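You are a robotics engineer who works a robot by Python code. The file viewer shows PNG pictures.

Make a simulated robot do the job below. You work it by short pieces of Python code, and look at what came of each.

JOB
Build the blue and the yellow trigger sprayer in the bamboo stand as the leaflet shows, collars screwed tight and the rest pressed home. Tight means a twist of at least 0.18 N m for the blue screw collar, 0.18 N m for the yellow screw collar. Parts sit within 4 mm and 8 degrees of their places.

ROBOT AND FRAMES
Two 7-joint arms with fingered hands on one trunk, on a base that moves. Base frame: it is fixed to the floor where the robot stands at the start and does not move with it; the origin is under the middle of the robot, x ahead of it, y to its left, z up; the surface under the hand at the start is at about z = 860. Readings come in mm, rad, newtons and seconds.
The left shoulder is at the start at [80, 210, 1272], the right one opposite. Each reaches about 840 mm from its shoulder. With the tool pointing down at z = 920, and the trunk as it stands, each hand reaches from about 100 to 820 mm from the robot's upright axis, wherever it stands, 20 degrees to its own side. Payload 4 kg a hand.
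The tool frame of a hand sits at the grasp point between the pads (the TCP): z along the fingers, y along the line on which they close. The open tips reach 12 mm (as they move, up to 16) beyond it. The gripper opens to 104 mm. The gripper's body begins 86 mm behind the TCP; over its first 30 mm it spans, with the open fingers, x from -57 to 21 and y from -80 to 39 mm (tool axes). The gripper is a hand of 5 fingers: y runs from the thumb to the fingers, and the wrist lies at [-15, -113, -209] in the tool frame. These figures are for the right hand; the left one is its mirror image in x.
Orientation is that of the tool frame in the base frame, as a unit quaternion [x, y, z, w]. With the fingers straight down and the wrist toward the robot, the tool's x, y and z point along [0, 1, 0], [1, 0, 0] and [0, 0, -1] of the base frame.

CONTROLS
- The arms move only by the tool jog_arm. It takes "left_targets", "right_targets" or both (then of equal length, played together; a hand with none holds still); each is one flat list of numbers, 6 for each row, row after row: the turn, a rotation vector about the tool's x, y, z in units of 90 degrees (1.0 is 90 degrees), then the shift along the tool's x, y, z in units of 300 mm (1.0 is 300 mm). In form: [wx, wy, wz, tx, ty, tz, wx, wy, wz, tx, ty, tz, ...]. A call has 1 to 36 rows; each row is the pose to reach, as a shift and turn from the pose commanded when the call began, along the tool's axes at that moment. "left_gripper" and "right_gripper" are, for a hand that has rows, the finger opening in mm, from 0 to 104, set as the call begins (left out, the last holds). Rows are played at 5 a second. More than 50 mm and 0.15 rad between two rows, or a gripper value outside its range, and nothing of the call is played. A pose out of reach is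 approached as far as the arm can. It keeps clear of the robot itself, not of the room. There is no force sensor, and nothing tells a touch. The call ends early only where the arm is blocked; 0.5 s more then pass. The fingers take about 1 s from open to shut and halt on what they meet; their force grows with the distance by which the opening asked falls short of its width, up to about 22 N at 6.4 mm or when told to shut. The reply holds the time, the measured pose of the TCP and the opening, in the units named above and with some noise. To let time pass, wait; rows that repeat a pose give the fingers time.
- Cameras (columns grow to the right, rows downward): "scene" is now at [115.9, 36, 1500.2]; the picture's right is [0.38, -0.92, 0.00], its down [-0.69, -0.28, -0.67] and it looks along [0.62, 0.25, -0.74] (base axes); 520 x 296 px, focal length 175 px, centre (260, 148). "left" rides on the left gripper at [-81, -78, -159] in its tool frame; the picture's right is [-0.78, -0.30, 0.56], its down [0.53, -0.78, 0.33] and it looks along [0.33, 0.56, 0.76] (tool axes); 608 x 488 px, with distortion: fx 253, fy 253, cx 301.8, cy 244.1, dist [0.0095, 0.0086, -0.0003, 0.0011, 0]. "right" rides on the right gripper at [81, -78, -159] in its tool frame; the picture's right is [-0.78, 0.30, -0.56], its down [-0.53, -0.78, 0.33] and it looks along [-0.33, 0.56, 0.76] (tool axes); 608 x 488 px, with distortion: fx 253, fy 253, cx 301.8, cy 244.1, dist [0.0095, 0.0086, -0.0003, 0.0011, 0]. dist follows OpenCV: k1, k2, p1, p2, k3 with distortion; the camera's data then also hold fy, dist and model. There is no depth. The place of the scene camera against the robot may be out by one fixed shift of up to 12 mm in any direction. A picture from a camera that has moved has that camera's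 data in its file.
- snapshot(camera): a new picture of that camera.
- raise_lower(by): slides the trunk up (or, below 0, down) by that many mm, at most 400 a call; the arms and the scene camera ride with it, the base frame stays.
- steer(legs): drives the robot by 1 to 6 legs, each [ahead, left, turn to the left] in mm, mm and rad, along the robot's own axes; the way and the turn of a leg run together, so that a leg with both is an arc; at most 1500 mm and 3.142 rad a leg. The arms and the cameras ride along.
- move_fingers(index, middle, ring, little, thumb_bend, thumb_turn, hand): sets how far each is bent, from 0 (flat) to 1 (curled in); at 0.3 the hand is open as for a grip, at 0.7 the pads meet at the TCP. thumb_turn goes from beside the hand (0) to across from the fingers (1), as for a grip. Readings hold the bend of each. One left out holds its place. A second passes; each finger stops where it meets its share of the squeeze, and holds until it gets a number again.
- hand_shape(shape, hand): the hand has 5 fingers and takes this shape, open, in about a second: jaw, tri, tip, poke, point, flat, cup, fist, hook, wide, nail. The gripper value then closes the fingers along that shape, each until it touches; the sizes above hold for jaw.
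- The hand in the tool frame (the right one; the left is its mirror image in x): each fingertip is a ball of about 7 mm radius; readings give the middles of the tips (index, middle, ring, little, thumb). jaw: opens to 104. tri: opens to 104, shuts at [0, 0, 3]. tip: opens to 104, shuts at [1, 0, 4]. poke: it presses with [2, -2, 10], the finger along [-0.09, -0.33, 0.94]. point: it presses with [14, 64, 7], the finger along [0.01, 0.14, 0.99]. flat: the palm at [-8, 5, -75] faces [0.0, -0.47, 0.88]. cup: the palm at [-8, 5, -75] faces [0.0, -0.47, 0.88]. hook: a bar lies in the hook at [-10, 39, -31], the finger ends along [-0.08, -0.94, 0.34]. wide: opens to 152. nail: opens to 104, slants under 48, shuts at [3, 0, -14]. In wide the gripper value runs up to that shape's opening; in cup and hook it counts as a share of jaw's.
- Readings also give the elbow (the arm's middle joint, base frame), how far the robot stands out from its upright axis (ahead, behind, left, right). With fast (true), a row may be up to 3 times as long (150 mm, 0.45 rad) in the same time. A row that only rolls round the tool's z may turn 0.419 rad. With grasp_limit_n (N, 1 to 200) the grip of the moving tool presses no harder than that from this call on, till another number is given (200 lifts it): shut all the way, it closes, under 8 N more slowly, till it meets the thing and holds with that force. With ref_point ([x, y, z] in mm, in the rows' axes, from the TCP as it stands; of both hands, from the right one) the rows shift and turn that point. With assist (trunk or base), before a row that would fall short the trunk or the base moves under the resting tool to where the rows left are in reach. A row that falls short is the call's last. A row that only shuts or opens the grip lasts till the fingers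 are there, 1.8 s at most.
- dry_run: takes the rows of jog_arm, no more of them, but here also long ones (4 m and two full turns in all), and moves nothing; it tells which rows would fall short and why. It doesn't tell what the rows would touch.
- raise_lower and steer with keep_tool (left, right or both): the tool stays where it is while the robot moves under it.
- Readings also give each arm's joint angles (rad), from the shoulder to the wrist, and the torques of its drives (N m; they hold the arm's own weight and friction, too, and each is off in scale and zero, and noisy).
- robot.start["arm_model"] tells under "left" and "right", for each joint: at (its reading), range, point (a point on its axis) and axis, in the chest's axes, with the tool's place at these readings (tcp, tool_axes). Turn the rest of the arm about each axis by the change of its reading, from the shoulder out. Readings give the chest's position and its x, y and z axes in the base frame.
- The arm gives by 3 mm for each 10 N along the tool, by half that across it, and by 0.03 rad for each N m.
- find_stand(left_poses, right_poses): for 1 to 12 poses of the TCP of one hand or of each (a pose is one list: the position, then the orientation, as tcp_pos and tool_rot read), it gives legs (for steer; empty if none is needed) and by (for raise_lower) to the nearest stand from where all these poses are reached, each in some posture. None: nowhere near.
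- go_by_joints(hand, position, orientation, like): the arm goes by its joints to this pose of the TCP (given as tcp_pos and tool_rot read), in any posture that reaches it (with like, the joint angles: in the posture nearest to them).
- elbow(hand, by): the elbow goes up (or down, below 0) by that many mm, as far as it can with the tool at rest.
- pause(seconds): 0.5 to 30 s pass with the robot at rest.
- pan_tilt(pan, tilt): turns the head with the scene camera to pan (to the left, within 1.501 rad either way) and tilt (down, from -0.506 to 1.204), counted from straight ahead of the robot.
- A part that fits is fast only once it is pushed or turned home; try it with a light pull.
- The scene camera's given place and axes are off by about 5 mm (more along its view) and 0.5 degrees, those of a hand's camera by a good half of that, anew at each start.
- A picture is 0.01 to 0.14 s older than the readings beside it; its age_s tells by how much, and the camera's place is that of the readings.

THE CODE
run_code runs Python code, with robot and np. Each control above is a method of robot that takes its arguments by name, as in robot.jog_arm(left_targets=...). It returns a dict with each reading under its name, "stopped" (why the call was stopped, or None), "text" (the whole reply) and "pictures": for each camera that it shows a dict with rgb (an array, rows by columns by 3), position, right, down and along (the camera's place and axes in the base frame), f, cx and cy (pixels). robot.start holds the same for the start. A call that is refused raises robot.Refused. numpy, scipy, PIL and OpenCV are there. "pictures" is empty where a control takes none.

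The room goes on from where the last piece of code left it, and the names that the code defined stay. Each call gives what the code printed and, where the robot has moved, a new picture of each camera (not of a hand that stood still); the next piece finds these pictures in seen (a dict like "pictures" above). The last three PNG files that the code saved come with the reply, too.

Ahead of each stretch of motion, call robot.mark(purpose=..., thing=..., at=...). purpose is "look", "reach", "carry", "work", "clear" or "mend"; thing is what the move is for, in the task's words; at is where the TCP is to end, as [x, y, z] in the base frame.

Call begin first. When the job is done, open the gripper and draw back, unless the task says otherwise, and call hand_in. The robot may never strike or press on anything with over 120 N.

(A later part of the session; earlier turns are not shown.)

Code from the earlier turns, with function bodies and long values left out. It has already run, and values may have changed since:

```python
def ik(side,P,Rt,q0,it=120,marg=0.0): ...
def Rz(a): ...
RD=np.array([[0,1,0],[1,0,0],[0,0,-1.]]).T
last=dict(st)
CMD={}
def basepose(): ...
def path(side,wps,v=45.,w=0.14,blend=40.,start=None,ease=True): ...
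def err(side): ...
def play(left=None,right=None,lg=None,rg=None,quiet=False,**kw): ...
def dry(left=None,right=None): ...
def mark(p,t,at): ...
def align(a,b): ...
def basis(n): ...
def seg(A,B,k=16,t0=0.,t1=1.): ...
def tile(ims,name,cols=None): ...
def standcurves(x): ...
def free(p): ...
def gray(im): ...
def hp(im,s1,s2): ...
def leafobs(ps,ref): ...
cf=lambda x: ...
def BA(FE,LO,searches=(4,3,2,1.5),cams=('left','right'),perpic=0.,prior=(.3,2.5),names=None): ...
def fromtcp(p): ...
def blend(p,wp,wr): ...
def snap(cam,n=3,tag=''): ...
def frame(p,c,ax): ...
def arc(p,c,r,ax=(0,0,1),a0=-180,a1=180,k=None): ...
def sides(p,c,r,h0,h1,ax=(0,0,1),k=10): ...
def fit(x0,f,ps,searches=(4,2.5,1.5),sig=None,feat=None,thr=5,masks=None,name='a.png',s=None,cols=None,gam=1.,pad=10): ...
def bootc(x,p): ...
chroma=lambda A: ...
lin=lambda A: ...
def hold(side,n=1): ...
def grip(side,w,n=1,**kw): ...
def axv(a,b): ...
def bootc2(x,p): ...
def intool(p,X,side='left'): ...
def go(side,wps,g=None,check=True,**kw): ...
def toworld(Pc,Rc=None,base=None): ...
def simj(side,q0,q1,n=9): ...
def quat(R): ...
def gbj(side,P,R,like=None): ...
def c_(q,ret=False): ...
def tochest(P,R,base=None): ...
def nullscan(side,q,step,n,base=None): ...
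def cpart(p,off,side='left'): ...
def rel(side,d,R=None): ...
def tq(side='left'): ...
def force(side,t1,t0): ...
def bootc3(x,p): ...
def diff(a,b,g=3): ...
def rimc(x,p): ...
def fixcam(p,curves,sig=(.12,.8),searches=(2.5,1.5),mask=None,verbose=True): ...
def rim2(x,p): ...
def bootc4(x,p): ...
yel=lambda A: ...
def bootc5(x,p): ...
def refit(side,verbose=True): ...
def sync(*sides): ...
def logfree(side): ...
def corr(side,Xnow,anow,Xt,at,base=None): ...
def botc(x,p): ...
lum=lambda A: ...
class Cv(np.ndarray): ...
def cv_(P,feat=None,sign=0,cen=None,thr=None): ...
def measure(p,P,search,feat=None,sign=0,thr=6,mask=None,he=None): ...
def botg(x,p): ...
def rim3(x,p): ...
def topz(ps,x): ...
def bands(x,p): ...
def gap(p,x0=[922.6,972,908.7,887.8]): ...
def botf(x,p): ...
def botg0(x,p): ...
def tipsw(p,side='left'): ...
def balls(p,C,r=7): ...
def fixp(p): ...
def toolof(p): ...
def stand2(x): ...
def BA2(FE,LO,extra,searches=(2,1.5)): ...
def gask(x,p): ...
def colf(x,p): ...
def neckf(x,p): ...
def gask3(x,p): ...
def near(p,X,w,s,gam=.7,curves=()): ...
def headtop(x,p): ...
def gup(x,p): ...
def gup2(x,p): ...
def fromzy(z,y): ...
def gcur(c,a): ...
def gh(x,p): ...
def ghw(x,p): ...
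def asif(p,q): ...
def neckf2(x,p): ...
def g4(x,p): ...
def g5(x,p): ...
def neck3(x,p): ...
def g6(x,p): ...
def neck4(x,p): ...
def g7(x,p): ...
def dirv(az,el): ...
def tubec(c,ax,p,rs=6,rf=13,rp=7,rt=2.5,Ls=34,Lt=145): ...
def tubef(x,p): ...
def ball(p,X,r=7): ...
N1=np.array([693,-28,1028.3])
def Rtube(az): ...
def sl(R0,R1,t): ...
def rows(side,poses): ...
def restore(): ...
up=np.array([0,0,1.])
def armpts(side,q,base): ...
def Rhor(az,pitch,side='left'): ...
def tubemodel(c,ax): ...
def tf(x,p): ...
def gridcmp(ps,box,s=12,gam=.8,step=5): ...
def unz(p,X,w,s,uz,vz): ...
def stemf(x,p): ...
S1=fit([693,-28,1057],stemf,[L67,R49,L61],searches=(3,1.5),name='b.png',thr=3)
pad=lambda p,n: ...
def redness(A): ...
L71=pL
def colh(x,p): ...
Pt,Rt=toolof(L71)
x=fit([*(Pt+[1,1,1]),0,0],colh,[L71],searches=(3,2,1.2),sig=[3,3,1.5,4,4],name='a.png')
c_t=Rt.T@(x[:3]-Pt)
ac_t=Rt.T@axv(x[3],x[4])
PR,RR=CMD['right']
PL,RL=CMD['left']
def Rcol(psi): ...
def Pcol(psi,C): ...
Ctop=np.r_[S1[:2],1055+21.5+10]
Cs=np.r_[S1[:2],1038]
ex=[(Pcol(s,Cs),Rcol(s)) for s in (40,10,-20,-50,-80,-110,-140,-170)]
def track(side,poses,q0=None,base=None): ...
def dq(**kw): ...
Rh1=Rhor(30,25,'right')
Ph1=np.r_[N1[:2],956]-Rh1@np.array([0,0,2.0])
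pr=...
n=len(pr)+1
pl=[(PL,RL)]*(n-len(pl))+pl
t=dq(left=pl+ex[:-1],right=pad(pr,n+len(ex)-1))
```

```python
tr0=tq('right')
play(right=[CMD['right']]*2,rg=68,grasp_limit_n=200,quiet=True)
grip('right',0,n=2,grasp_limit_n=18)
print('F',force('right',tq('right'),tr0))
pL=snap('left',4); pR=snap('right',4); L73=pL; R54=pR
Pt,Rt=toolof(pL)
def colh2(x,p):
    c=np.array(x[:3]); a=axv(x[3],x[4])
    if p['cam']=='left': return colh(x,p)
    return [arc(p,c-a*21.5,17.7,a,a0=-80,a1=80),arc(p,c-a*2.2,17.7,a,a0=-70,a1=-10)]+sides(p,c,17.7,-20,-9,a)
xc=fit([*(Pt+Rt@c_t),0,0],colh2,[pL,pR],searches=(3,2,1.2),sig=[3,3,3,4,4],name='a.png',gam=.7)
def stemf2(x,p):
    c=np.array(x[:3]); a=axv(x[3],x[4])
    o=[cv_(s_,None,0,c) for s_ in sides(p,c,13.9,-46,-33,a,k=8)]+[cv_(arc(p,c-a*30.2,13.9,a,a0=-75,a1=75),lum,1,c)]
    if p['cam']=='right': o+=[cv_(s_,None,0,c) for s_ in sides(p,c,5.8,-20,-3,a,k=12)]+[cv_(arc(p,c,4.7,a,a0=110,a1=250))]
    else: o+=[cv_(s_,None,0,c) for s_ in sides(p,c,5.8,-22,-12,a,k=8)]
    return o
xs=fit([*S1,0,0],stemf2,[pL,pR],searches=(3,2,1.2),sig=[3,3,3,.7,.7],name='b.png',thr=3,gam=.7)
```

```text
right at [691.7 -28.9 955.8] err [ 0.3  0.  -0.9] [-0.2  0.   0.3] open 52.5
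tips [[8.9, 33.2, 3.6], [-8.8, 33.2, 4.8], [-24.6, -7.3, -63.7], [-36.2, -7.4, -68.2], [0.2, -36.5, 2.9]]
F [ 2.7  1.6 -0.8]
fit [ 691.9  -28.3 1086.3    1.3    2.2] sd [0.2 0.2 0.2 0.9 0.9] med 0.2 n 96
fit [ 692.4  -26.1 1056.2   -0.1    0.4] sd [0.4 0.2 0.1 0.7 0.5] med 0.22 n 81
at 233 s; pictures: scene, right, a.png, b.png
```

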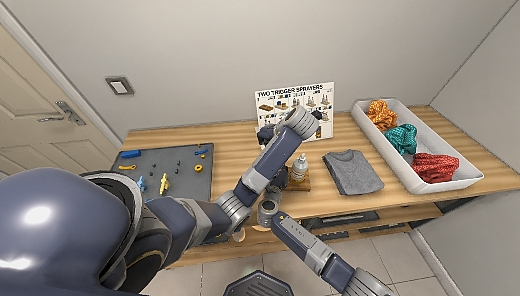

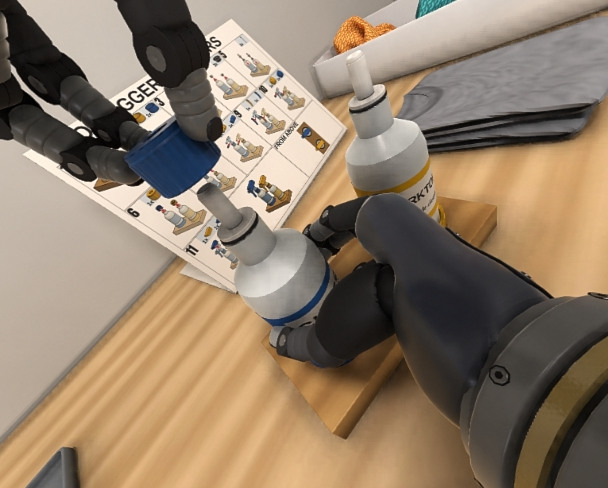

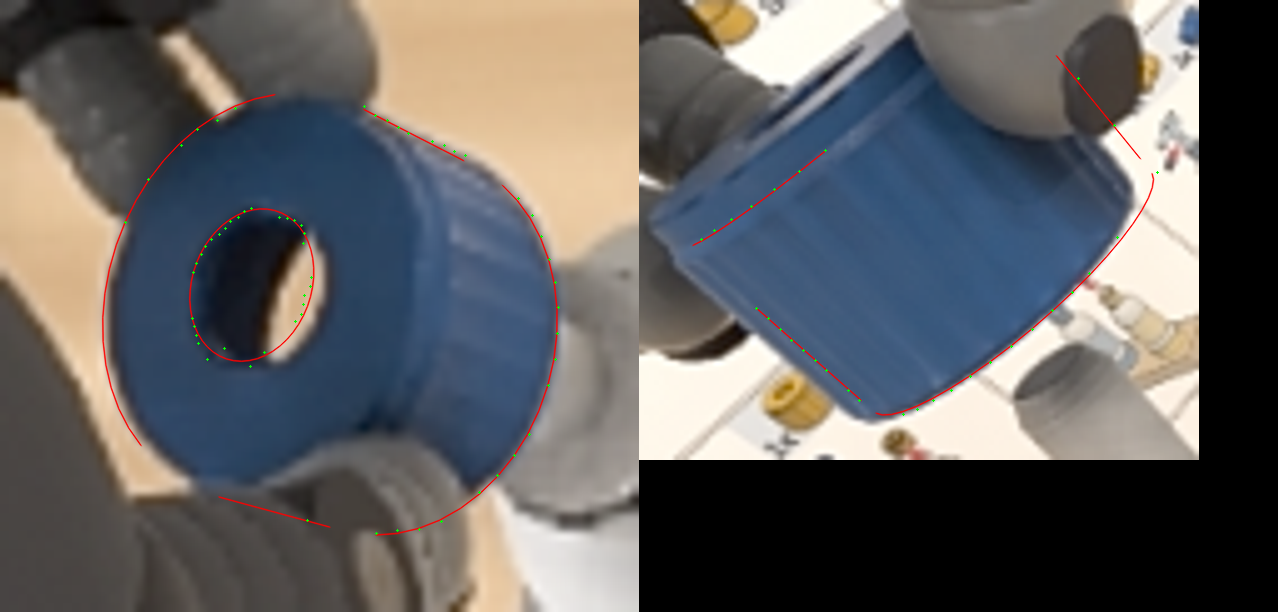

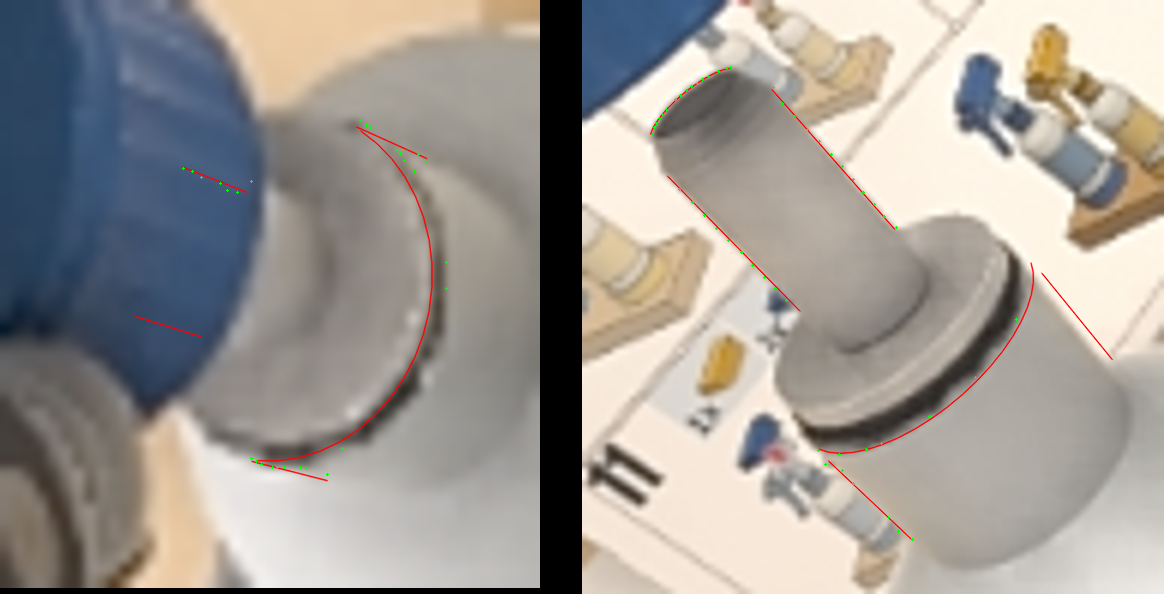

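```python
def blu(A):
    A=np.asarray(A,float); return (A[...,2]-A[...,0])/(A.sum(-1)+60)*500
RN=13.5
def colstem(x,p,ft=None):
    ft=ft or blu
    o_=np.array(x[10:13]) if p['cam']=='right' else np.zeros(3)
    c=np.array(x[:3])+o_; a=axv(x[3],x[4]); s=np.array(x[5:8])+o_; b=axv(x[8],x[9]); m=c-a*10
    rc=x[13]; rn=x[14]
    if p['cam']=='left':
        o=[cv_(arc(p,c-a*21.3,rc,a,a0=-65,a1=65),ft,-1,m),cv_(arc(p,c,rc-.9,a,a0=140,a1=225),ft,-1,m)]+[cv_(q,ft,-1,m) for q in sides(p,c,rc,-19.5,-5,a)]
        o+=[cv_(arc(p,s-b*30.2,rn,b,a0=-75,a1=75),lum,1,s-b*30),cv_(arc(p,s-b*25.3,5.8,b,a0=-50,a1=50),lum,1,s-b*25)]
    else:
        o=[cv_(arc(p,c-a*21.3,rc,a,a0=-75,a1=75),ft,-1,m)]+[cv_(q,ft,-1,m) for q in sides(p,c,rc,-20,-12,a)]
        o+=[cv_(q,lum,1,s-b*12) for q in sides(p,s,5.8,-20,-3,b,k=12)]+[cv_(arc(p,s,4.6,b,a0=110,a1=250),lum,1,s-b*3)]
        o+=[cv_(q,lum,1,s-b*40) for q in sides(p,s,rn,-44,-32,b,k=8)]+[cv_(arc(p,s-b*30.2,rn,b,a0=-75,a1=75),lum,1,s-b*25)]
    return o
x0=[691.9,-27.3,1086.3,1,1, 692.4,-26.1,1056,0,0, 0,0,0, 17.7,13.6]
xx=fit(x0,colstem,[pL,pR],searches=(3,2,1.2),sig=[3,3,3,4,4,3,3,3,.7,.7,.8,.8,.8,.3,.3],name='a.png',thr=4,gam=.7)
```

```text
fit [ 691.1  -29.1 1087.    -1.9    1.8  692.6  -28.8 1056.2    0.     0.1   -0.7    2.7    0.2   17.1   13.1] sd [0.4 0.7 1.1 1.2 0.7 0.4 0.6 1.1 0.7 0.4 1.  0.7 1.  0.1 0.2] med 0.11 n 143
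at 233 s; pictures: a.png
```

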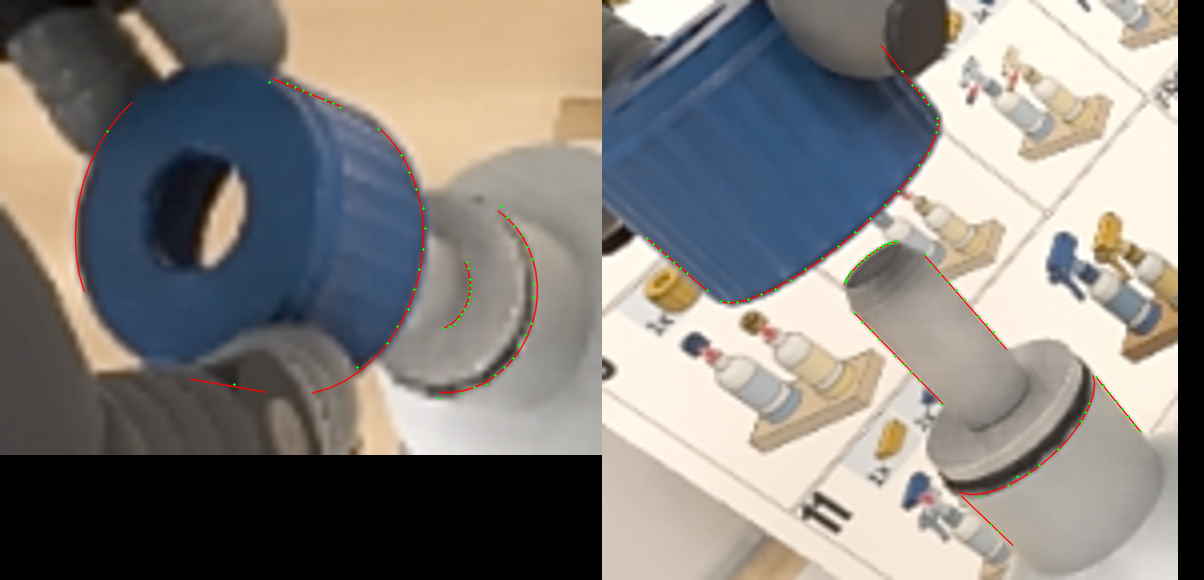

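```python
Cn=xx[:3]; an=axv(xx[3]*.8,xx[4]*.8); Sx=xx[5:8]
Pt,Rt=toolof(pL)
base_=(CMD['left'][0]*0.5+Pt*0.5,CMD['left'][1])
P1,R1=corr('left',Cn,an,np.r_[Sx[:2],1062.5],up,base=base_)
tl=tq('left')
go('left',[(P1+[0,0,16],R1,5),(P1,R1,7)],blend=0)
pL=snap('left',4); pR=snap('right',4); L74=pL; R55=pR
def colstem2(x,p,ft=None):
    ft=ft or blu
    o_=np.array(x[10:13]) if p['cam']=='right' else np.zeros(3)
    c=np.array(x[:3])+o_; a=axv(x[3],x[4]); s=np.array(x[5:8])+o_; b=axv(x[8],x[9]); m=c-a*10
    rc=x[13]; rn=x[14]
    if p['cam']=='left':
        o=[cv_(arc(p,c-a*21.3,rc,a,a0=-65,a1=65),ft,-1,m),cv_(arc(p,c,rc-.9,a,a0=140,a1=225),ft,-1,m)]+[cv_(q,ft,-1,m) for q in sides(p,c,rc,-19.5,-5,a)]
        o+=[cv_(arc(p,s-b*30.2,rn,b,a0=-45,a1=45),lum,1,s-b*30)]
    else:
        o=[cv_(arc(p,c-a*21.3,rc,a,a0=-75,a1=75),ft,-1,m)]+[cv_(q,ft,-1,m) for q in sides(p,c,rc,-20,-12,a)]
        o+=[cv_(q,lum,1,s-b*40) for q in sides(p,s,rn,-44,-32,b,k=8)]+[cv_(arc(p,s-b*30.2,rn,b,a0=-75,a1=75),lum,1,s-b*25)]
    return o
x0=np.array(xx); x0[:5]=[*Sx[:2],1062.5,0,0]
xx2=fit(x0,colstem2,[pL,pR],searches=(3,2,1.2),sig=[2,2,2,2,2,.7,.7,.7,.3,.3,.5,.5,.5,.1,.1],name='a.png',thr=4,gam=.7)
print(force('left',tq('left'),tl))
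```

```text
left at [ 692.8  -30.5 1060.3] err [-0.1 -1.  -0.3] [-0.1 -0.2 -0. ] open 26.6
fit [ 693.2  -30.2 1061.3   -0.7   -0.3  692.5  -28.3 1056.2    0.     1.3   -0.7    3.     0.3   16.8   13.1] sd [0.6 0.5 0.7 2.1 1.3 0.4 0.6 0.5 0.3 0.9 0.5 0.4 0.4 0.2 0.1] med 0.13 n 90
[ 0.4 -0.1  1.1]
at 234 s; pictures: scene, left, a.png
```

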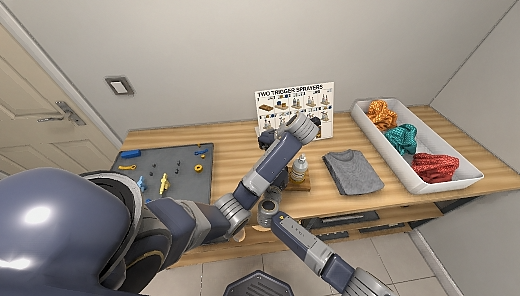

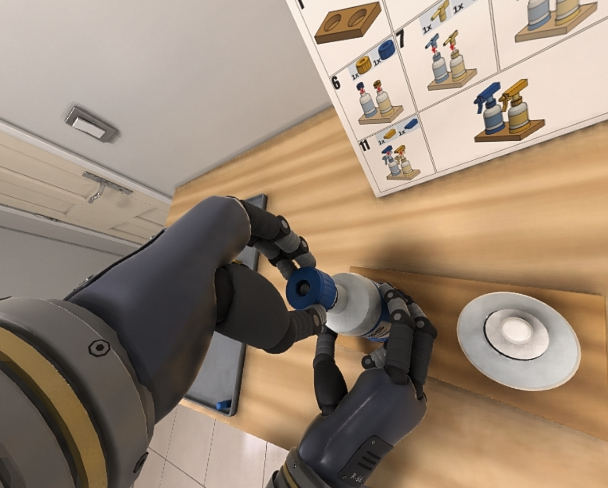

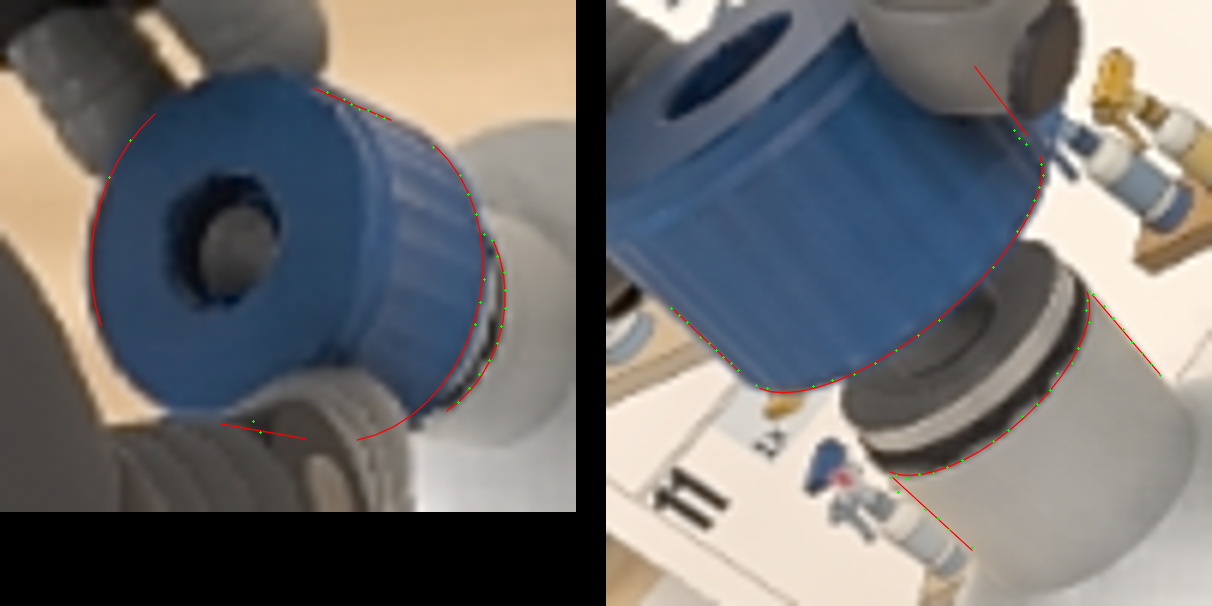

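```python
P_,R_=CMD['left']
P2=P_+[-0.6,1.4,0]
zs=[-1,-3.5,-6.5,-10,-13,-16,-18.5,-20.5]
play(left=[(P2+[0,0,z],R_) for z in zs])
print(force('left',tq('left'),tl),force('right',tq('right'),tr0))
pL=snap('left',4); pR=snap('right',4); L75=pL; R56=pR
def colR(x,p,ft=None):
    ft=ft or blu; c=np.array(x[:3]); a=axv(x[3],x[4]); m=c-a*10
    return [cv_(arc(p,c-a*21.3,17.1,a,a0=-75,a1=75),ft,-1,m)]+[cv_(q,ft,-1,m) for q in sides(p,c,17.1,-20,-12,a)]
fit([692,-26,1042,0,0],colR,[pR],searches=(5,3,1.5),sig=[1,1,5,2,2],name=None,thr=4)
tile([near(pL,N1+[0,0,8],45,9),near(pR,N1+[0,0,8],65,6)],'a.png')
```

```text
left at [ 692.7  -28.4 1043.7] err [ 0.4 -0.3  3.6] [-0.4 -0.4  0.1] open 27.2
[-1.1 -1.3 -8.2] [2.  1.7 1.6]
fit [ 692.   -26.  1040.1    0.1    0.4] sd [1.  0.6 0.9 2.  1.9] med 0.2 n 8
at 236 s; pictures: scene, left, a.png
```

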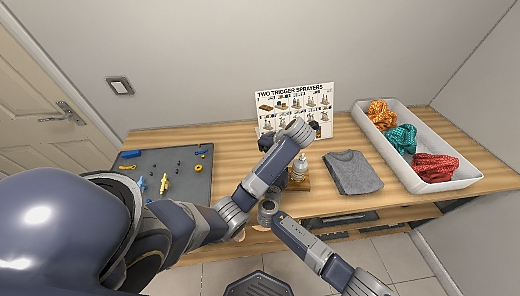

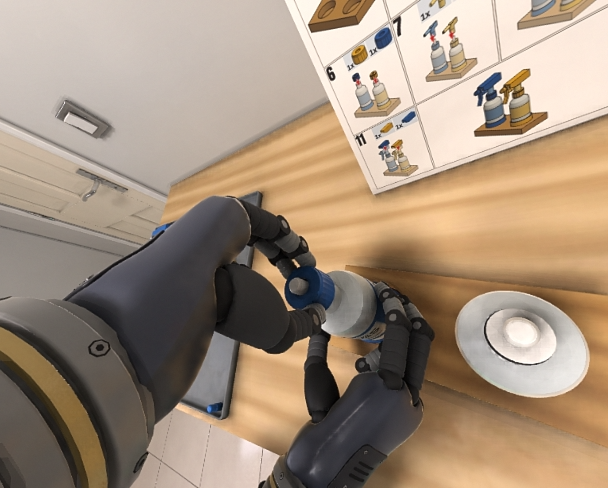

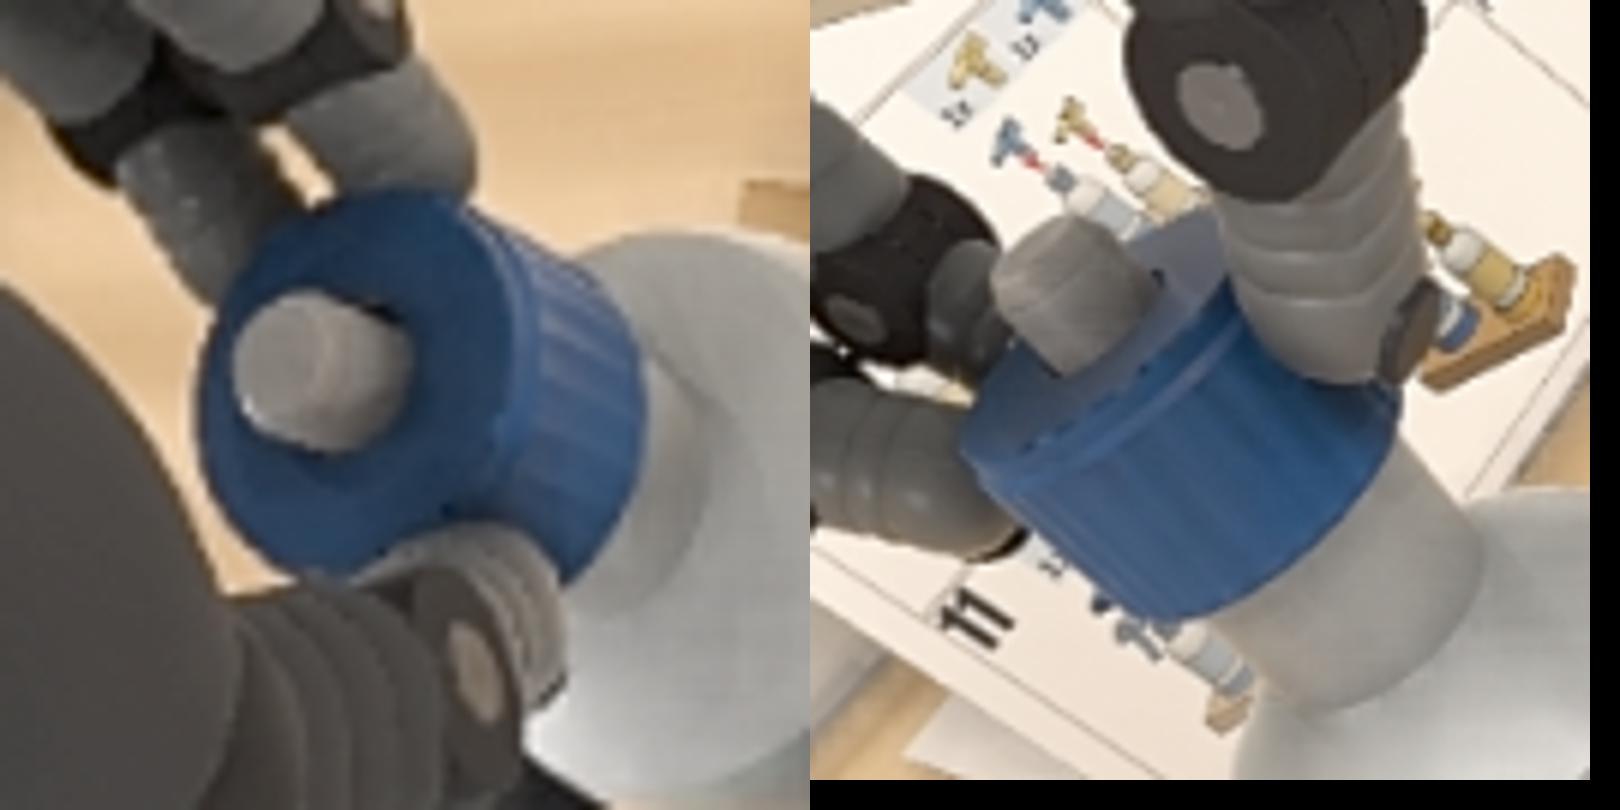

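```python
AX1=np.array([692.4,-28.0,0])
def twist(side,ax,deg,dz=0.,step=8.2,base=None):
    P,R=base or CMD[side]; n=int(np.ceil(abs(deg)/step)); o=[]
    for i in range(1,n+1):
        Q=Rz(deg*i/n); o.append((np.r_[(ax+Q@(P-ax))[:2],P[2]+dz*i/n],Q@R))
    return o
P_,R_=CMD['left']; AX1=np.r_[(P_+R_@np.array([0.6,0.8,0]))[:2],0]; print(AX1)
mark('work','blue screw collar',P_)
pp=twist('left',AX1,-90,dz=-0.5)
print(dq(left=pp))
play(left=pp)
print(last['left_joint angles'],tq('left'),tq('right'))
pL=snap('left',4); pR=snap('right',4); L76=pL; R57=pR
tile([near(R56,N1+[0,0,-10],85,5),near(pR,N1+[0,0,-10],85,5)],'a.png')
```

```text
[692.6 -27.2   0. ]
every row is in reach
left at [ 690.9  -27.6 1039. ] err [-0.7 -0.7 -0.6] [ 0.   0.  -0.1] open 28.2
[0.175, 0.438, -0.175, 1.703, 0.377, -1.536, -0.489] [-0.2 12.3  0.7  7.   0.4  1.2 -0.1] [-0.1  8.2  0.1  7.5 -0.6  0.3 -0.3]
at 239 s; pictures: scene, left, a.png
```

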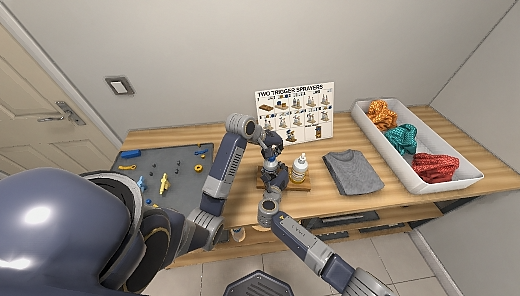

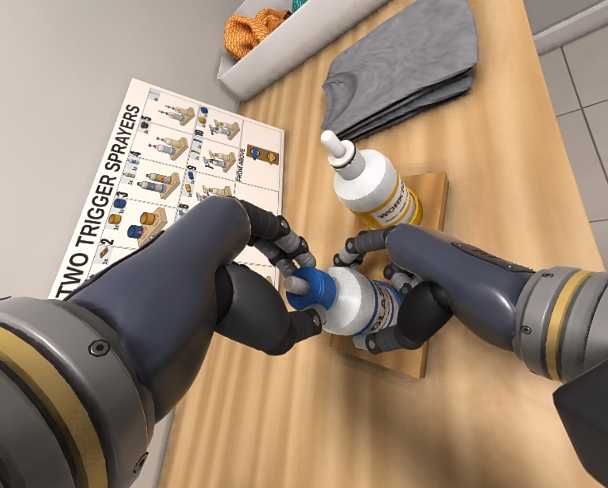

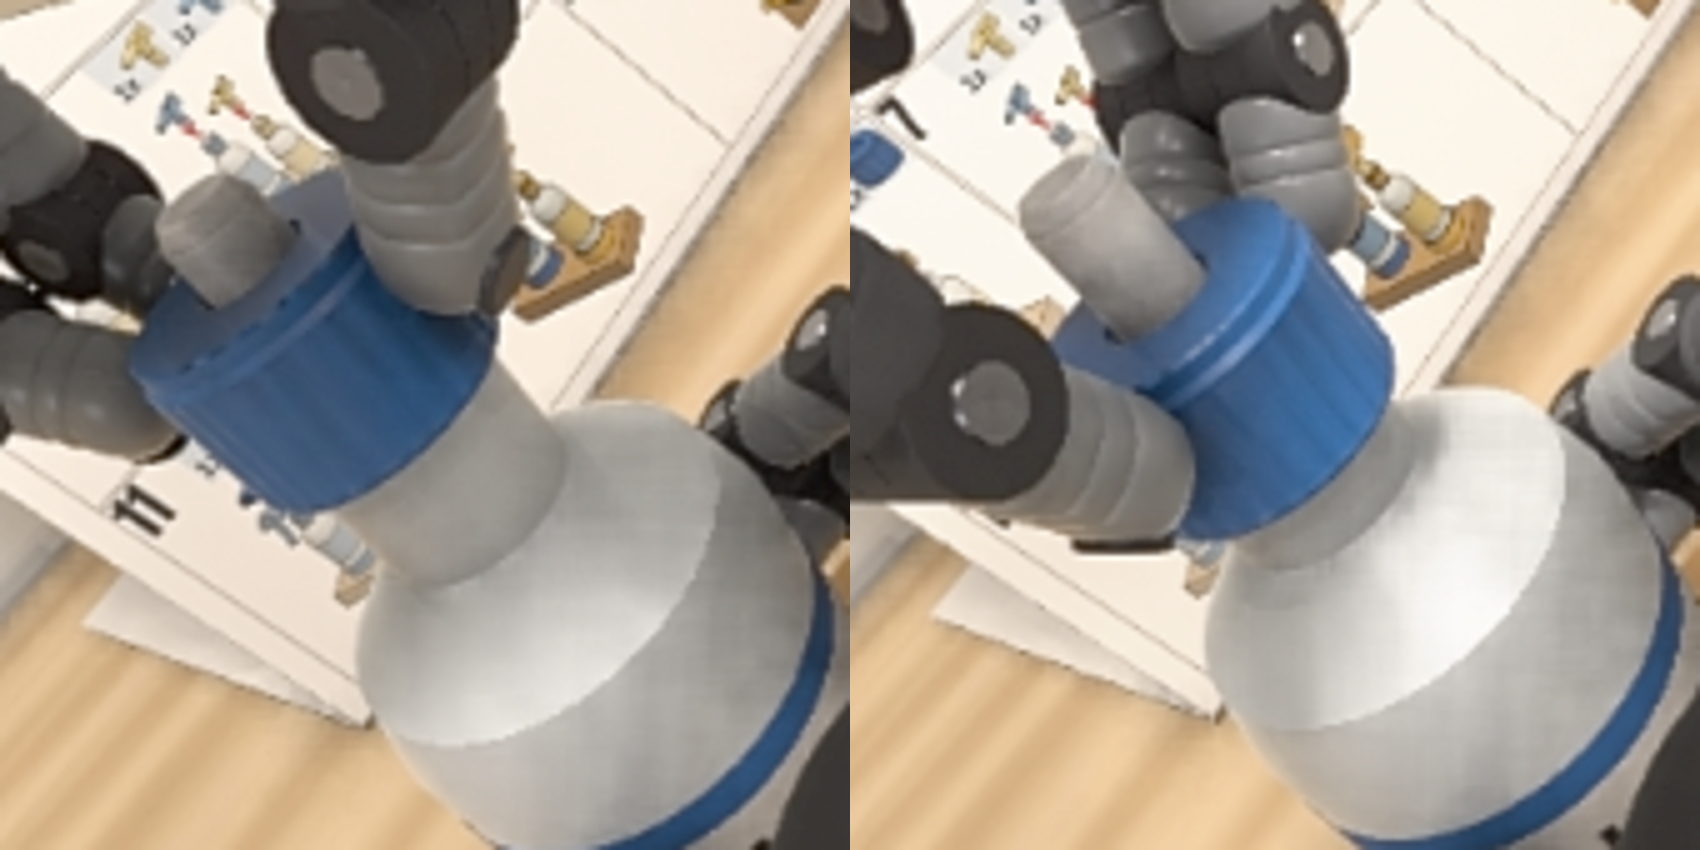

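```python
def botR(x,p):
    s=np.array(x[:3]); b=axv(x[3],x[4])
    o=[cv_(q,lum,0,s-b*12) for q in sides(p,s,5.8,-9,-3,b,k=6)]+[cv_(arc(p,s,4.6,b,a0=110,a1=250),lum,1,s-b*3)]
    o+=[cv_(arc(p,s-b*x[5],13.1,b,a0=-70,a1=70),lum,0),cv_(arc(p,s-b*x[6],x[7],b,a0=-60,a1=60),lum,0),cv_(arc(p,s-b*x[8],x[7],b,a0=0,a1=60),blu,0)]
    return o
def colR(x,p,ft=None):
    ft=ft or blu; c=np.array(x[:3]); a=axv(x[3],x[4]); m=c-a*10
    return [cv_(arc(p,c-a*21.3,17.1,a,a0=-75,a1=75),ft,-1,m)]+[cv_(q,ft,-1,m) for q in sides(p,c,17.1,-20,-12,a)]
ims=[]
for p,zc,zs_ in ((R55,1061.6,1056.5),(R56,1045,1056.5),(R57,1040,1059)):
    xb=fit([691.8,-25.5,zs_,0,0,49.5,66,31,86],botR,[p],searches=(4,2.5,1.5),sig=[1,2,3,1,1,2,3,.5,3],name=None,thr=2.5)
    xc=fit([691.8,-25.5,zc,0,0],colR,[p],searches=(4,2.5,1.5),sig=[1,2,3,2,2],name=None,thr=4)
    ims.append(near(p,N1+[0,0,-10],85,4,curves=botR(xb,p)+colR(xc,p)))
tile(ims,'a.png')
print(R56['right_pose'],R57['right_pose'])
```

```text
fit [ 691.7  -25.  1057.2    0.4    1.2   49.8   66.    31.    83.5] sd [1.  0.4 0.4 1.7 0.8 0.7 1.2 0.5 2.3] med 0.19 n 42
fit [ 696.5  -27.5 1060.    -3.1   -0.9] sd [1.5 0.4 0.8 2.9 1.4] med 0.07 n 28
fit [ 691.7  -25.4 1056.9    0.1    1.5   49.8   66.    31.    83.4] sd [1.  0.2 0.3 1.  0.6 0.6 1.2 0.5 1.7] med 0.07 n 48
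fit [ 691.7  -25.8 1043.8    0.     0.4] sd [1.  0.6 1.1 2.  2.2] med 0.09 n 11
fit [ 691.6  -27.8 1057.5    0.2   -0.3   48.6   65.3   31.    82.5] sd [1.1 0.2 0.3 1.  0.5 0.6 1.8 0.5 1.8] med 0.08 n 53
fit [ 691.8  -27.7 1041.4   -3.8    0.7] sd [1.  0.4 0.7 2.7 1.7] med 0.06 n 29
(array([691.5, -29.1, 955.5]), array([[ 0.4,  0.5,  0.8],
       [ 0.2, -0.9,  0.5],
       [ 0.9,  0. , -0.4]])) (array([691.8, -29.1, 955.9]), array([[ 0.4,  0.5,  0.8],
       [ 0.2, -0.9,  0.5],
       [ 0.9,  0. , -0.4]]))
at 239 s; pictures: none, as the robot has not moved
```

View /workdir/runs/start0/a.png

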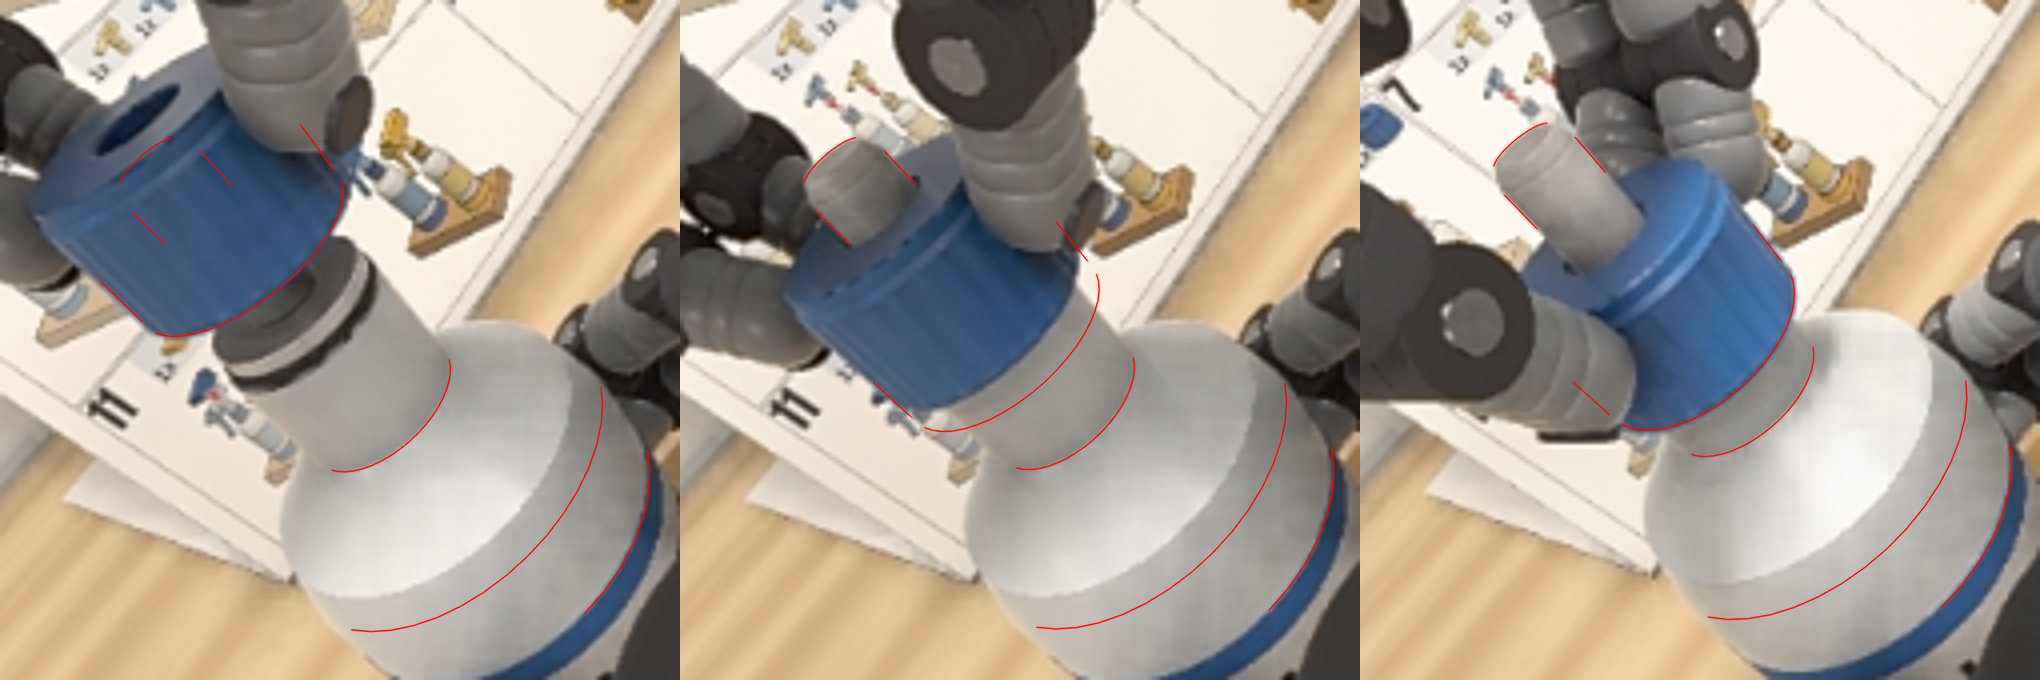

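```python
P_,R_=CMD['left']
AX1=np.array([692.6,-27.0,0])
pp=twist('left',AX1,-90,dz=-3.0)
t=dq(left=pp); print(t)
if t.startswith('every'):
    play(left=pp)
    print(last['left_joint angles'],tq('left'),tq('right'))
    pL=snap('left',4); pR=snap('right',4); L77=pL; R58=pR
    def measR(p,zc,zs_=1057,c0=(691.8,-26.5),ft=None):
        xb=fit([*c0,zs_,0,0,49.5,59,31,83],botR,[p],searches=(4,2.5,1.5),sig=[1,2,3,1,1,1,3,.5,1],name=None,thr=2.5)
        xc=fit([*xb[:2],zc,0,0],lambda x,p:colR(x,p,ft),[p],searches=(5,2.5,1.5),sig=[.5,1,3,1,1],name=None,thr=4)
        print('stem out',xb[2]-xc[2]); return near(p,np.r_[c0,1020],85,5,curves=botR(xb,p)+colR(xc,p,ft))
    tile([measR(R57,1041),measR(pR,1038)],'a.png')
```

```text
every row is in reach
left at [ 692.2  -26.5 1036.7] err [-0.5 -0.5  0.1] [0.1 0.1 0.1] open 27.6
[0.25, 0.956, -0.394, 0.887, 0.983, -2.023, -1.881] [-1.5 13.9  1.2  5.3  0.5  0.1 -0.2] [ 0.2  9.9  0.3  8.8 -0.9  0.3 -0.2]
fit [ 691.8  -27.8 1057.5    0.    -0.3   48.8   57.2   30.9   83. ] sd [0.9 0.2 0.2 0.8 0.4 0.4 0.7 0.5 0.8] med 0.09 n 63
fit [ 691.7  -27.7 1041.4   -2.8    0.2] sd [0.5 0.3 0.4 2.3 1. ] med 0.07 n 24
stem out 16.08256868444323
fit [ 691.7  -27.5 1056.6    0.    -0.1   48.9   57.4   31.    83.3] sd [1.  0.2 0.3 0.8 0.5 0.5 0.7 0.5 1.3] med 0.09 n 60
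fit [ 691.7  -27.  1039.6   -0.1   -0. ] sd [0.5 0.3 0.4 1.  0.9] med 0.12 n 30
stem out 17.039340796429997
at 241 s; pictures: scene, left, a.png
```

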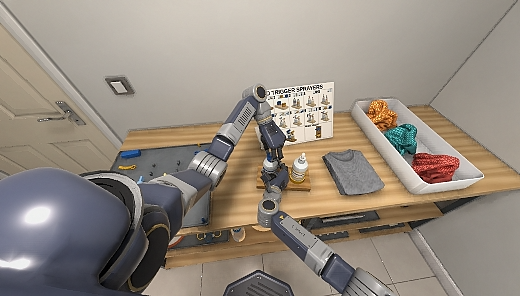

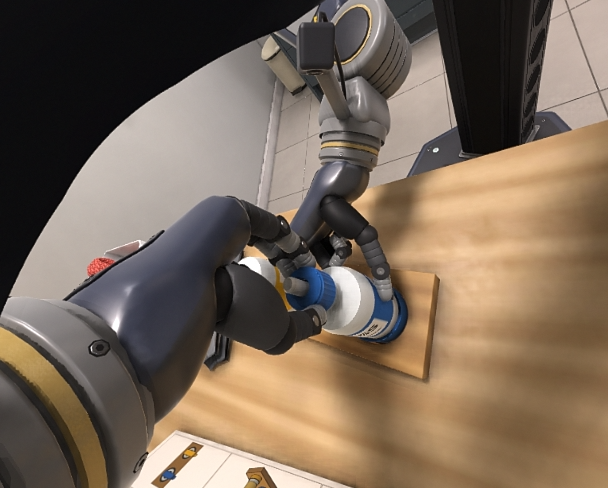

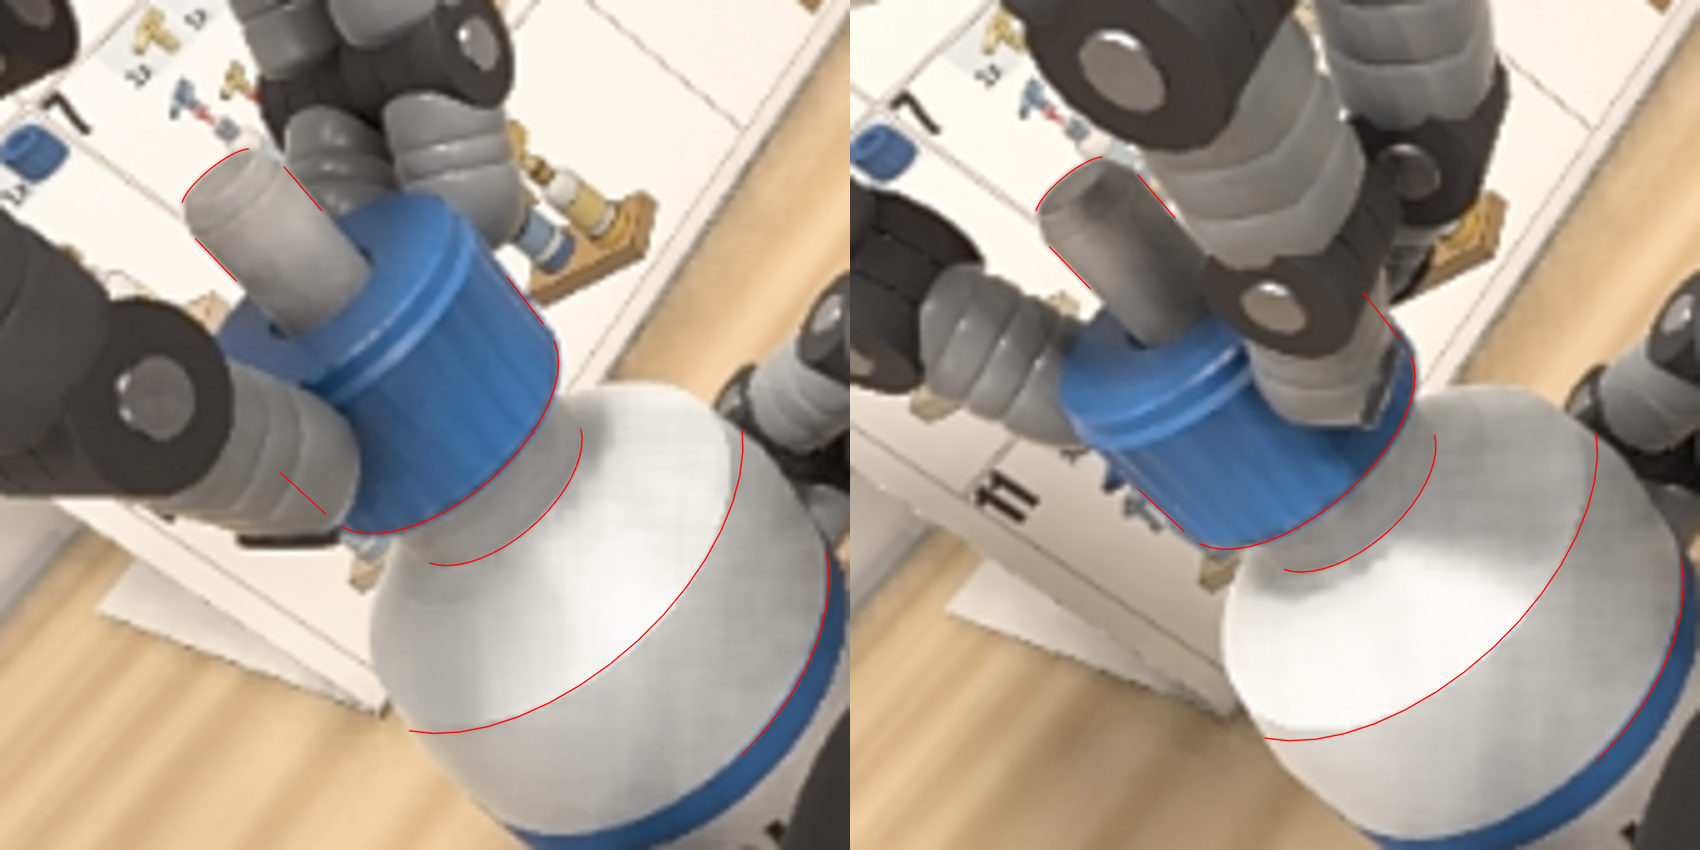

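```python
def backswing(side,ax,psi1,z,g=52,step=17,lead=1):
    P,R=CMD[side]; psi0=np.degrees(np.arctan2(R[1,1],R[0,1]))
    d=(psi1-psi0)%360 if (psi1-psi0)%360<300 else (psi1-psi0)%360-360
    Pn=np.r_[ax[:2],z]
    o=[(P,R)]*lead+[(Pn,Rz(psi0)@RD)]
    n=int(np.ceil(abs(d)/step)); wt=np.ones(n+1); wt[0]=wt[-1]=.5; ts=np.cumsum(wt)/wt.sum()
    o+=[(Pn,Rz(psi0+d*t)@RD) for t in ts]
    return play(**{side:o,side[0]+'g':g},quiet=True)
def stroke(side,deg,dz,pre=1.0,step=11.5):
    P,R=CMD[side]; n=int(np.ceil(abs(deg)/step)); wt=np.ones(n+1); wt[0]=wt[-1]=.5; ts=np.cumsum(wt)/wt.sum()
    o=[(P+[0,0,-pre+dz*t],Rz(deg*t)@R) for t in ts]
    try: return play(**{side:o})
    except robot.Refused as e:
        print('refused',e); o=[(P+[0,0,-pre+dz],Rz(deg*ts[0])@R)]+[(P+[0,0,-pre+dz],Rz(deg*t)@R) for t in ts[1:]]
        return play(**{side:o})
AX1=np.array([692.5,-27.4,0])
backswing('left',AX1,40,1032.5)
print(err('left'),last['left_opening'])
pR=snap('right',3); a=near(pR,np.r_[N1[:2],1020],85,5)
grip('left',0,n=1,grasp_limit_n=15)
pR=snap('right',3); R59=pR; pL=snap('left',3)
tile([a,measR(pR,1039.6)],'a.png')
```

```text
(array([-0.3, -0.1,  0.7]), array([0. , 0. , 0.2])) 51.8
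left at [ 692.6  -27.1 1032.1] err [ 0.1  0.3 -0.4] [0.1 0.2 0.1] open 28.1
tips [[-8.8, 17.9, 3.9], [9.1, 20.2, 4.0], [24.9, -7.0, -59.9], [35.6, -6.7, -65.4], [0.1, -23.5, 3.0]]
fit [ 690.1  -26.8 1056.9   -0.1   -0.3   48.9   57.3   30.9   82.9] sd [2.1 0.3 0.5 1.  0.5 0.8 1.  0.6 1. ] med 0.16 n 65
fit [ 690.   -26.7 1039.9   -0.2   -0.1] sd [0.5 0.3 0.4 1.2 0.9] med 0.14 n 23
stem out 17.059484607694685
at 247 s; pictures: scene, left, a.png
```

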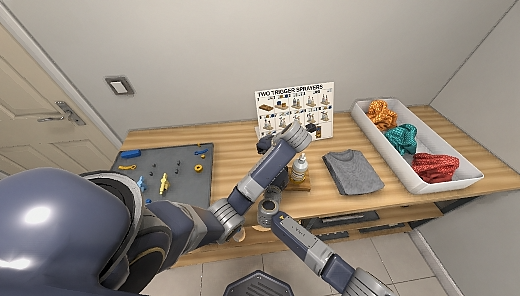

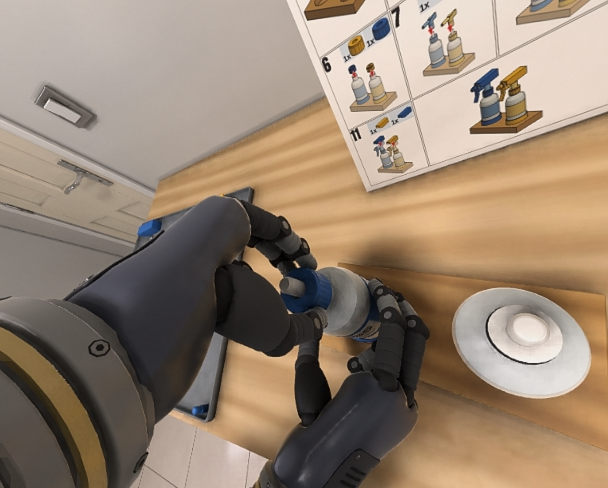

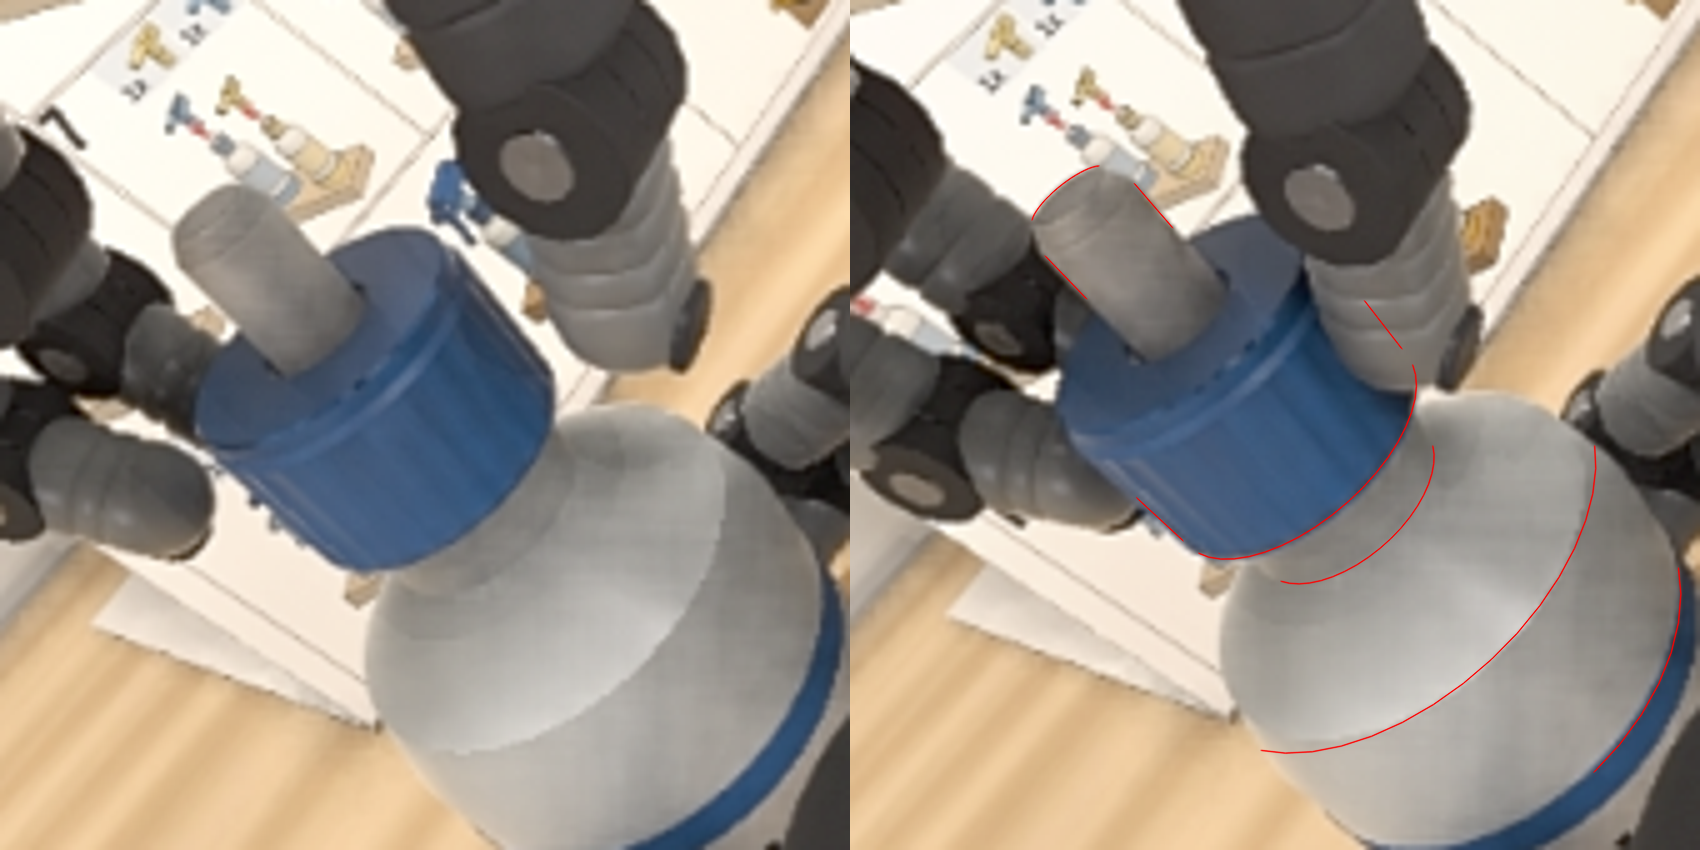

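```python
stroke('left',-180,-2.0,pre=1.0)
print(tq('left'),tq('right'),last['left_fingertips'])
pR=snap('right',4); R60=pR; pL=snap('left',3)
tile([measR(pR,1037.6),near(pL,np.r_[N1[:2],1000],85,5)],'a.png')
```

```text
left at [ 692.8  -26.5 1030.7] err [0.3 0.9 1.2] [-0.2  0.1 -0.3] open 26.3
[-1.  14.4  1.6  5.4  0.3  0.4 -0.2] [-1.  10.   0.5  8.5 -0.9  0.4 -0.1] [[-8.8, 17.9, 3.9], [8.0, 19.3, 4.3], [24.8, -3.3, -65.5], [36.7, -5.3, -70.5], [-1.2, -22.6, 2.9]]
fit [ 691.9  -27.6 1056.7   -0.1   -0.2   48.7   57.1   30.9   83.1] sd [0.9 0.2 0.2 0.8 0.5 0.4 0.7 0.6 0.8] med 0.08 n 67
fit [ 691.9  -27.5 1038.5   -0.    -0.1] sd [0.5 0.3 0.4 1.  0.9] med 0.1 n 18
stem out 18.285364403341873
at 251 s; pictures: scene, left, a.png
```

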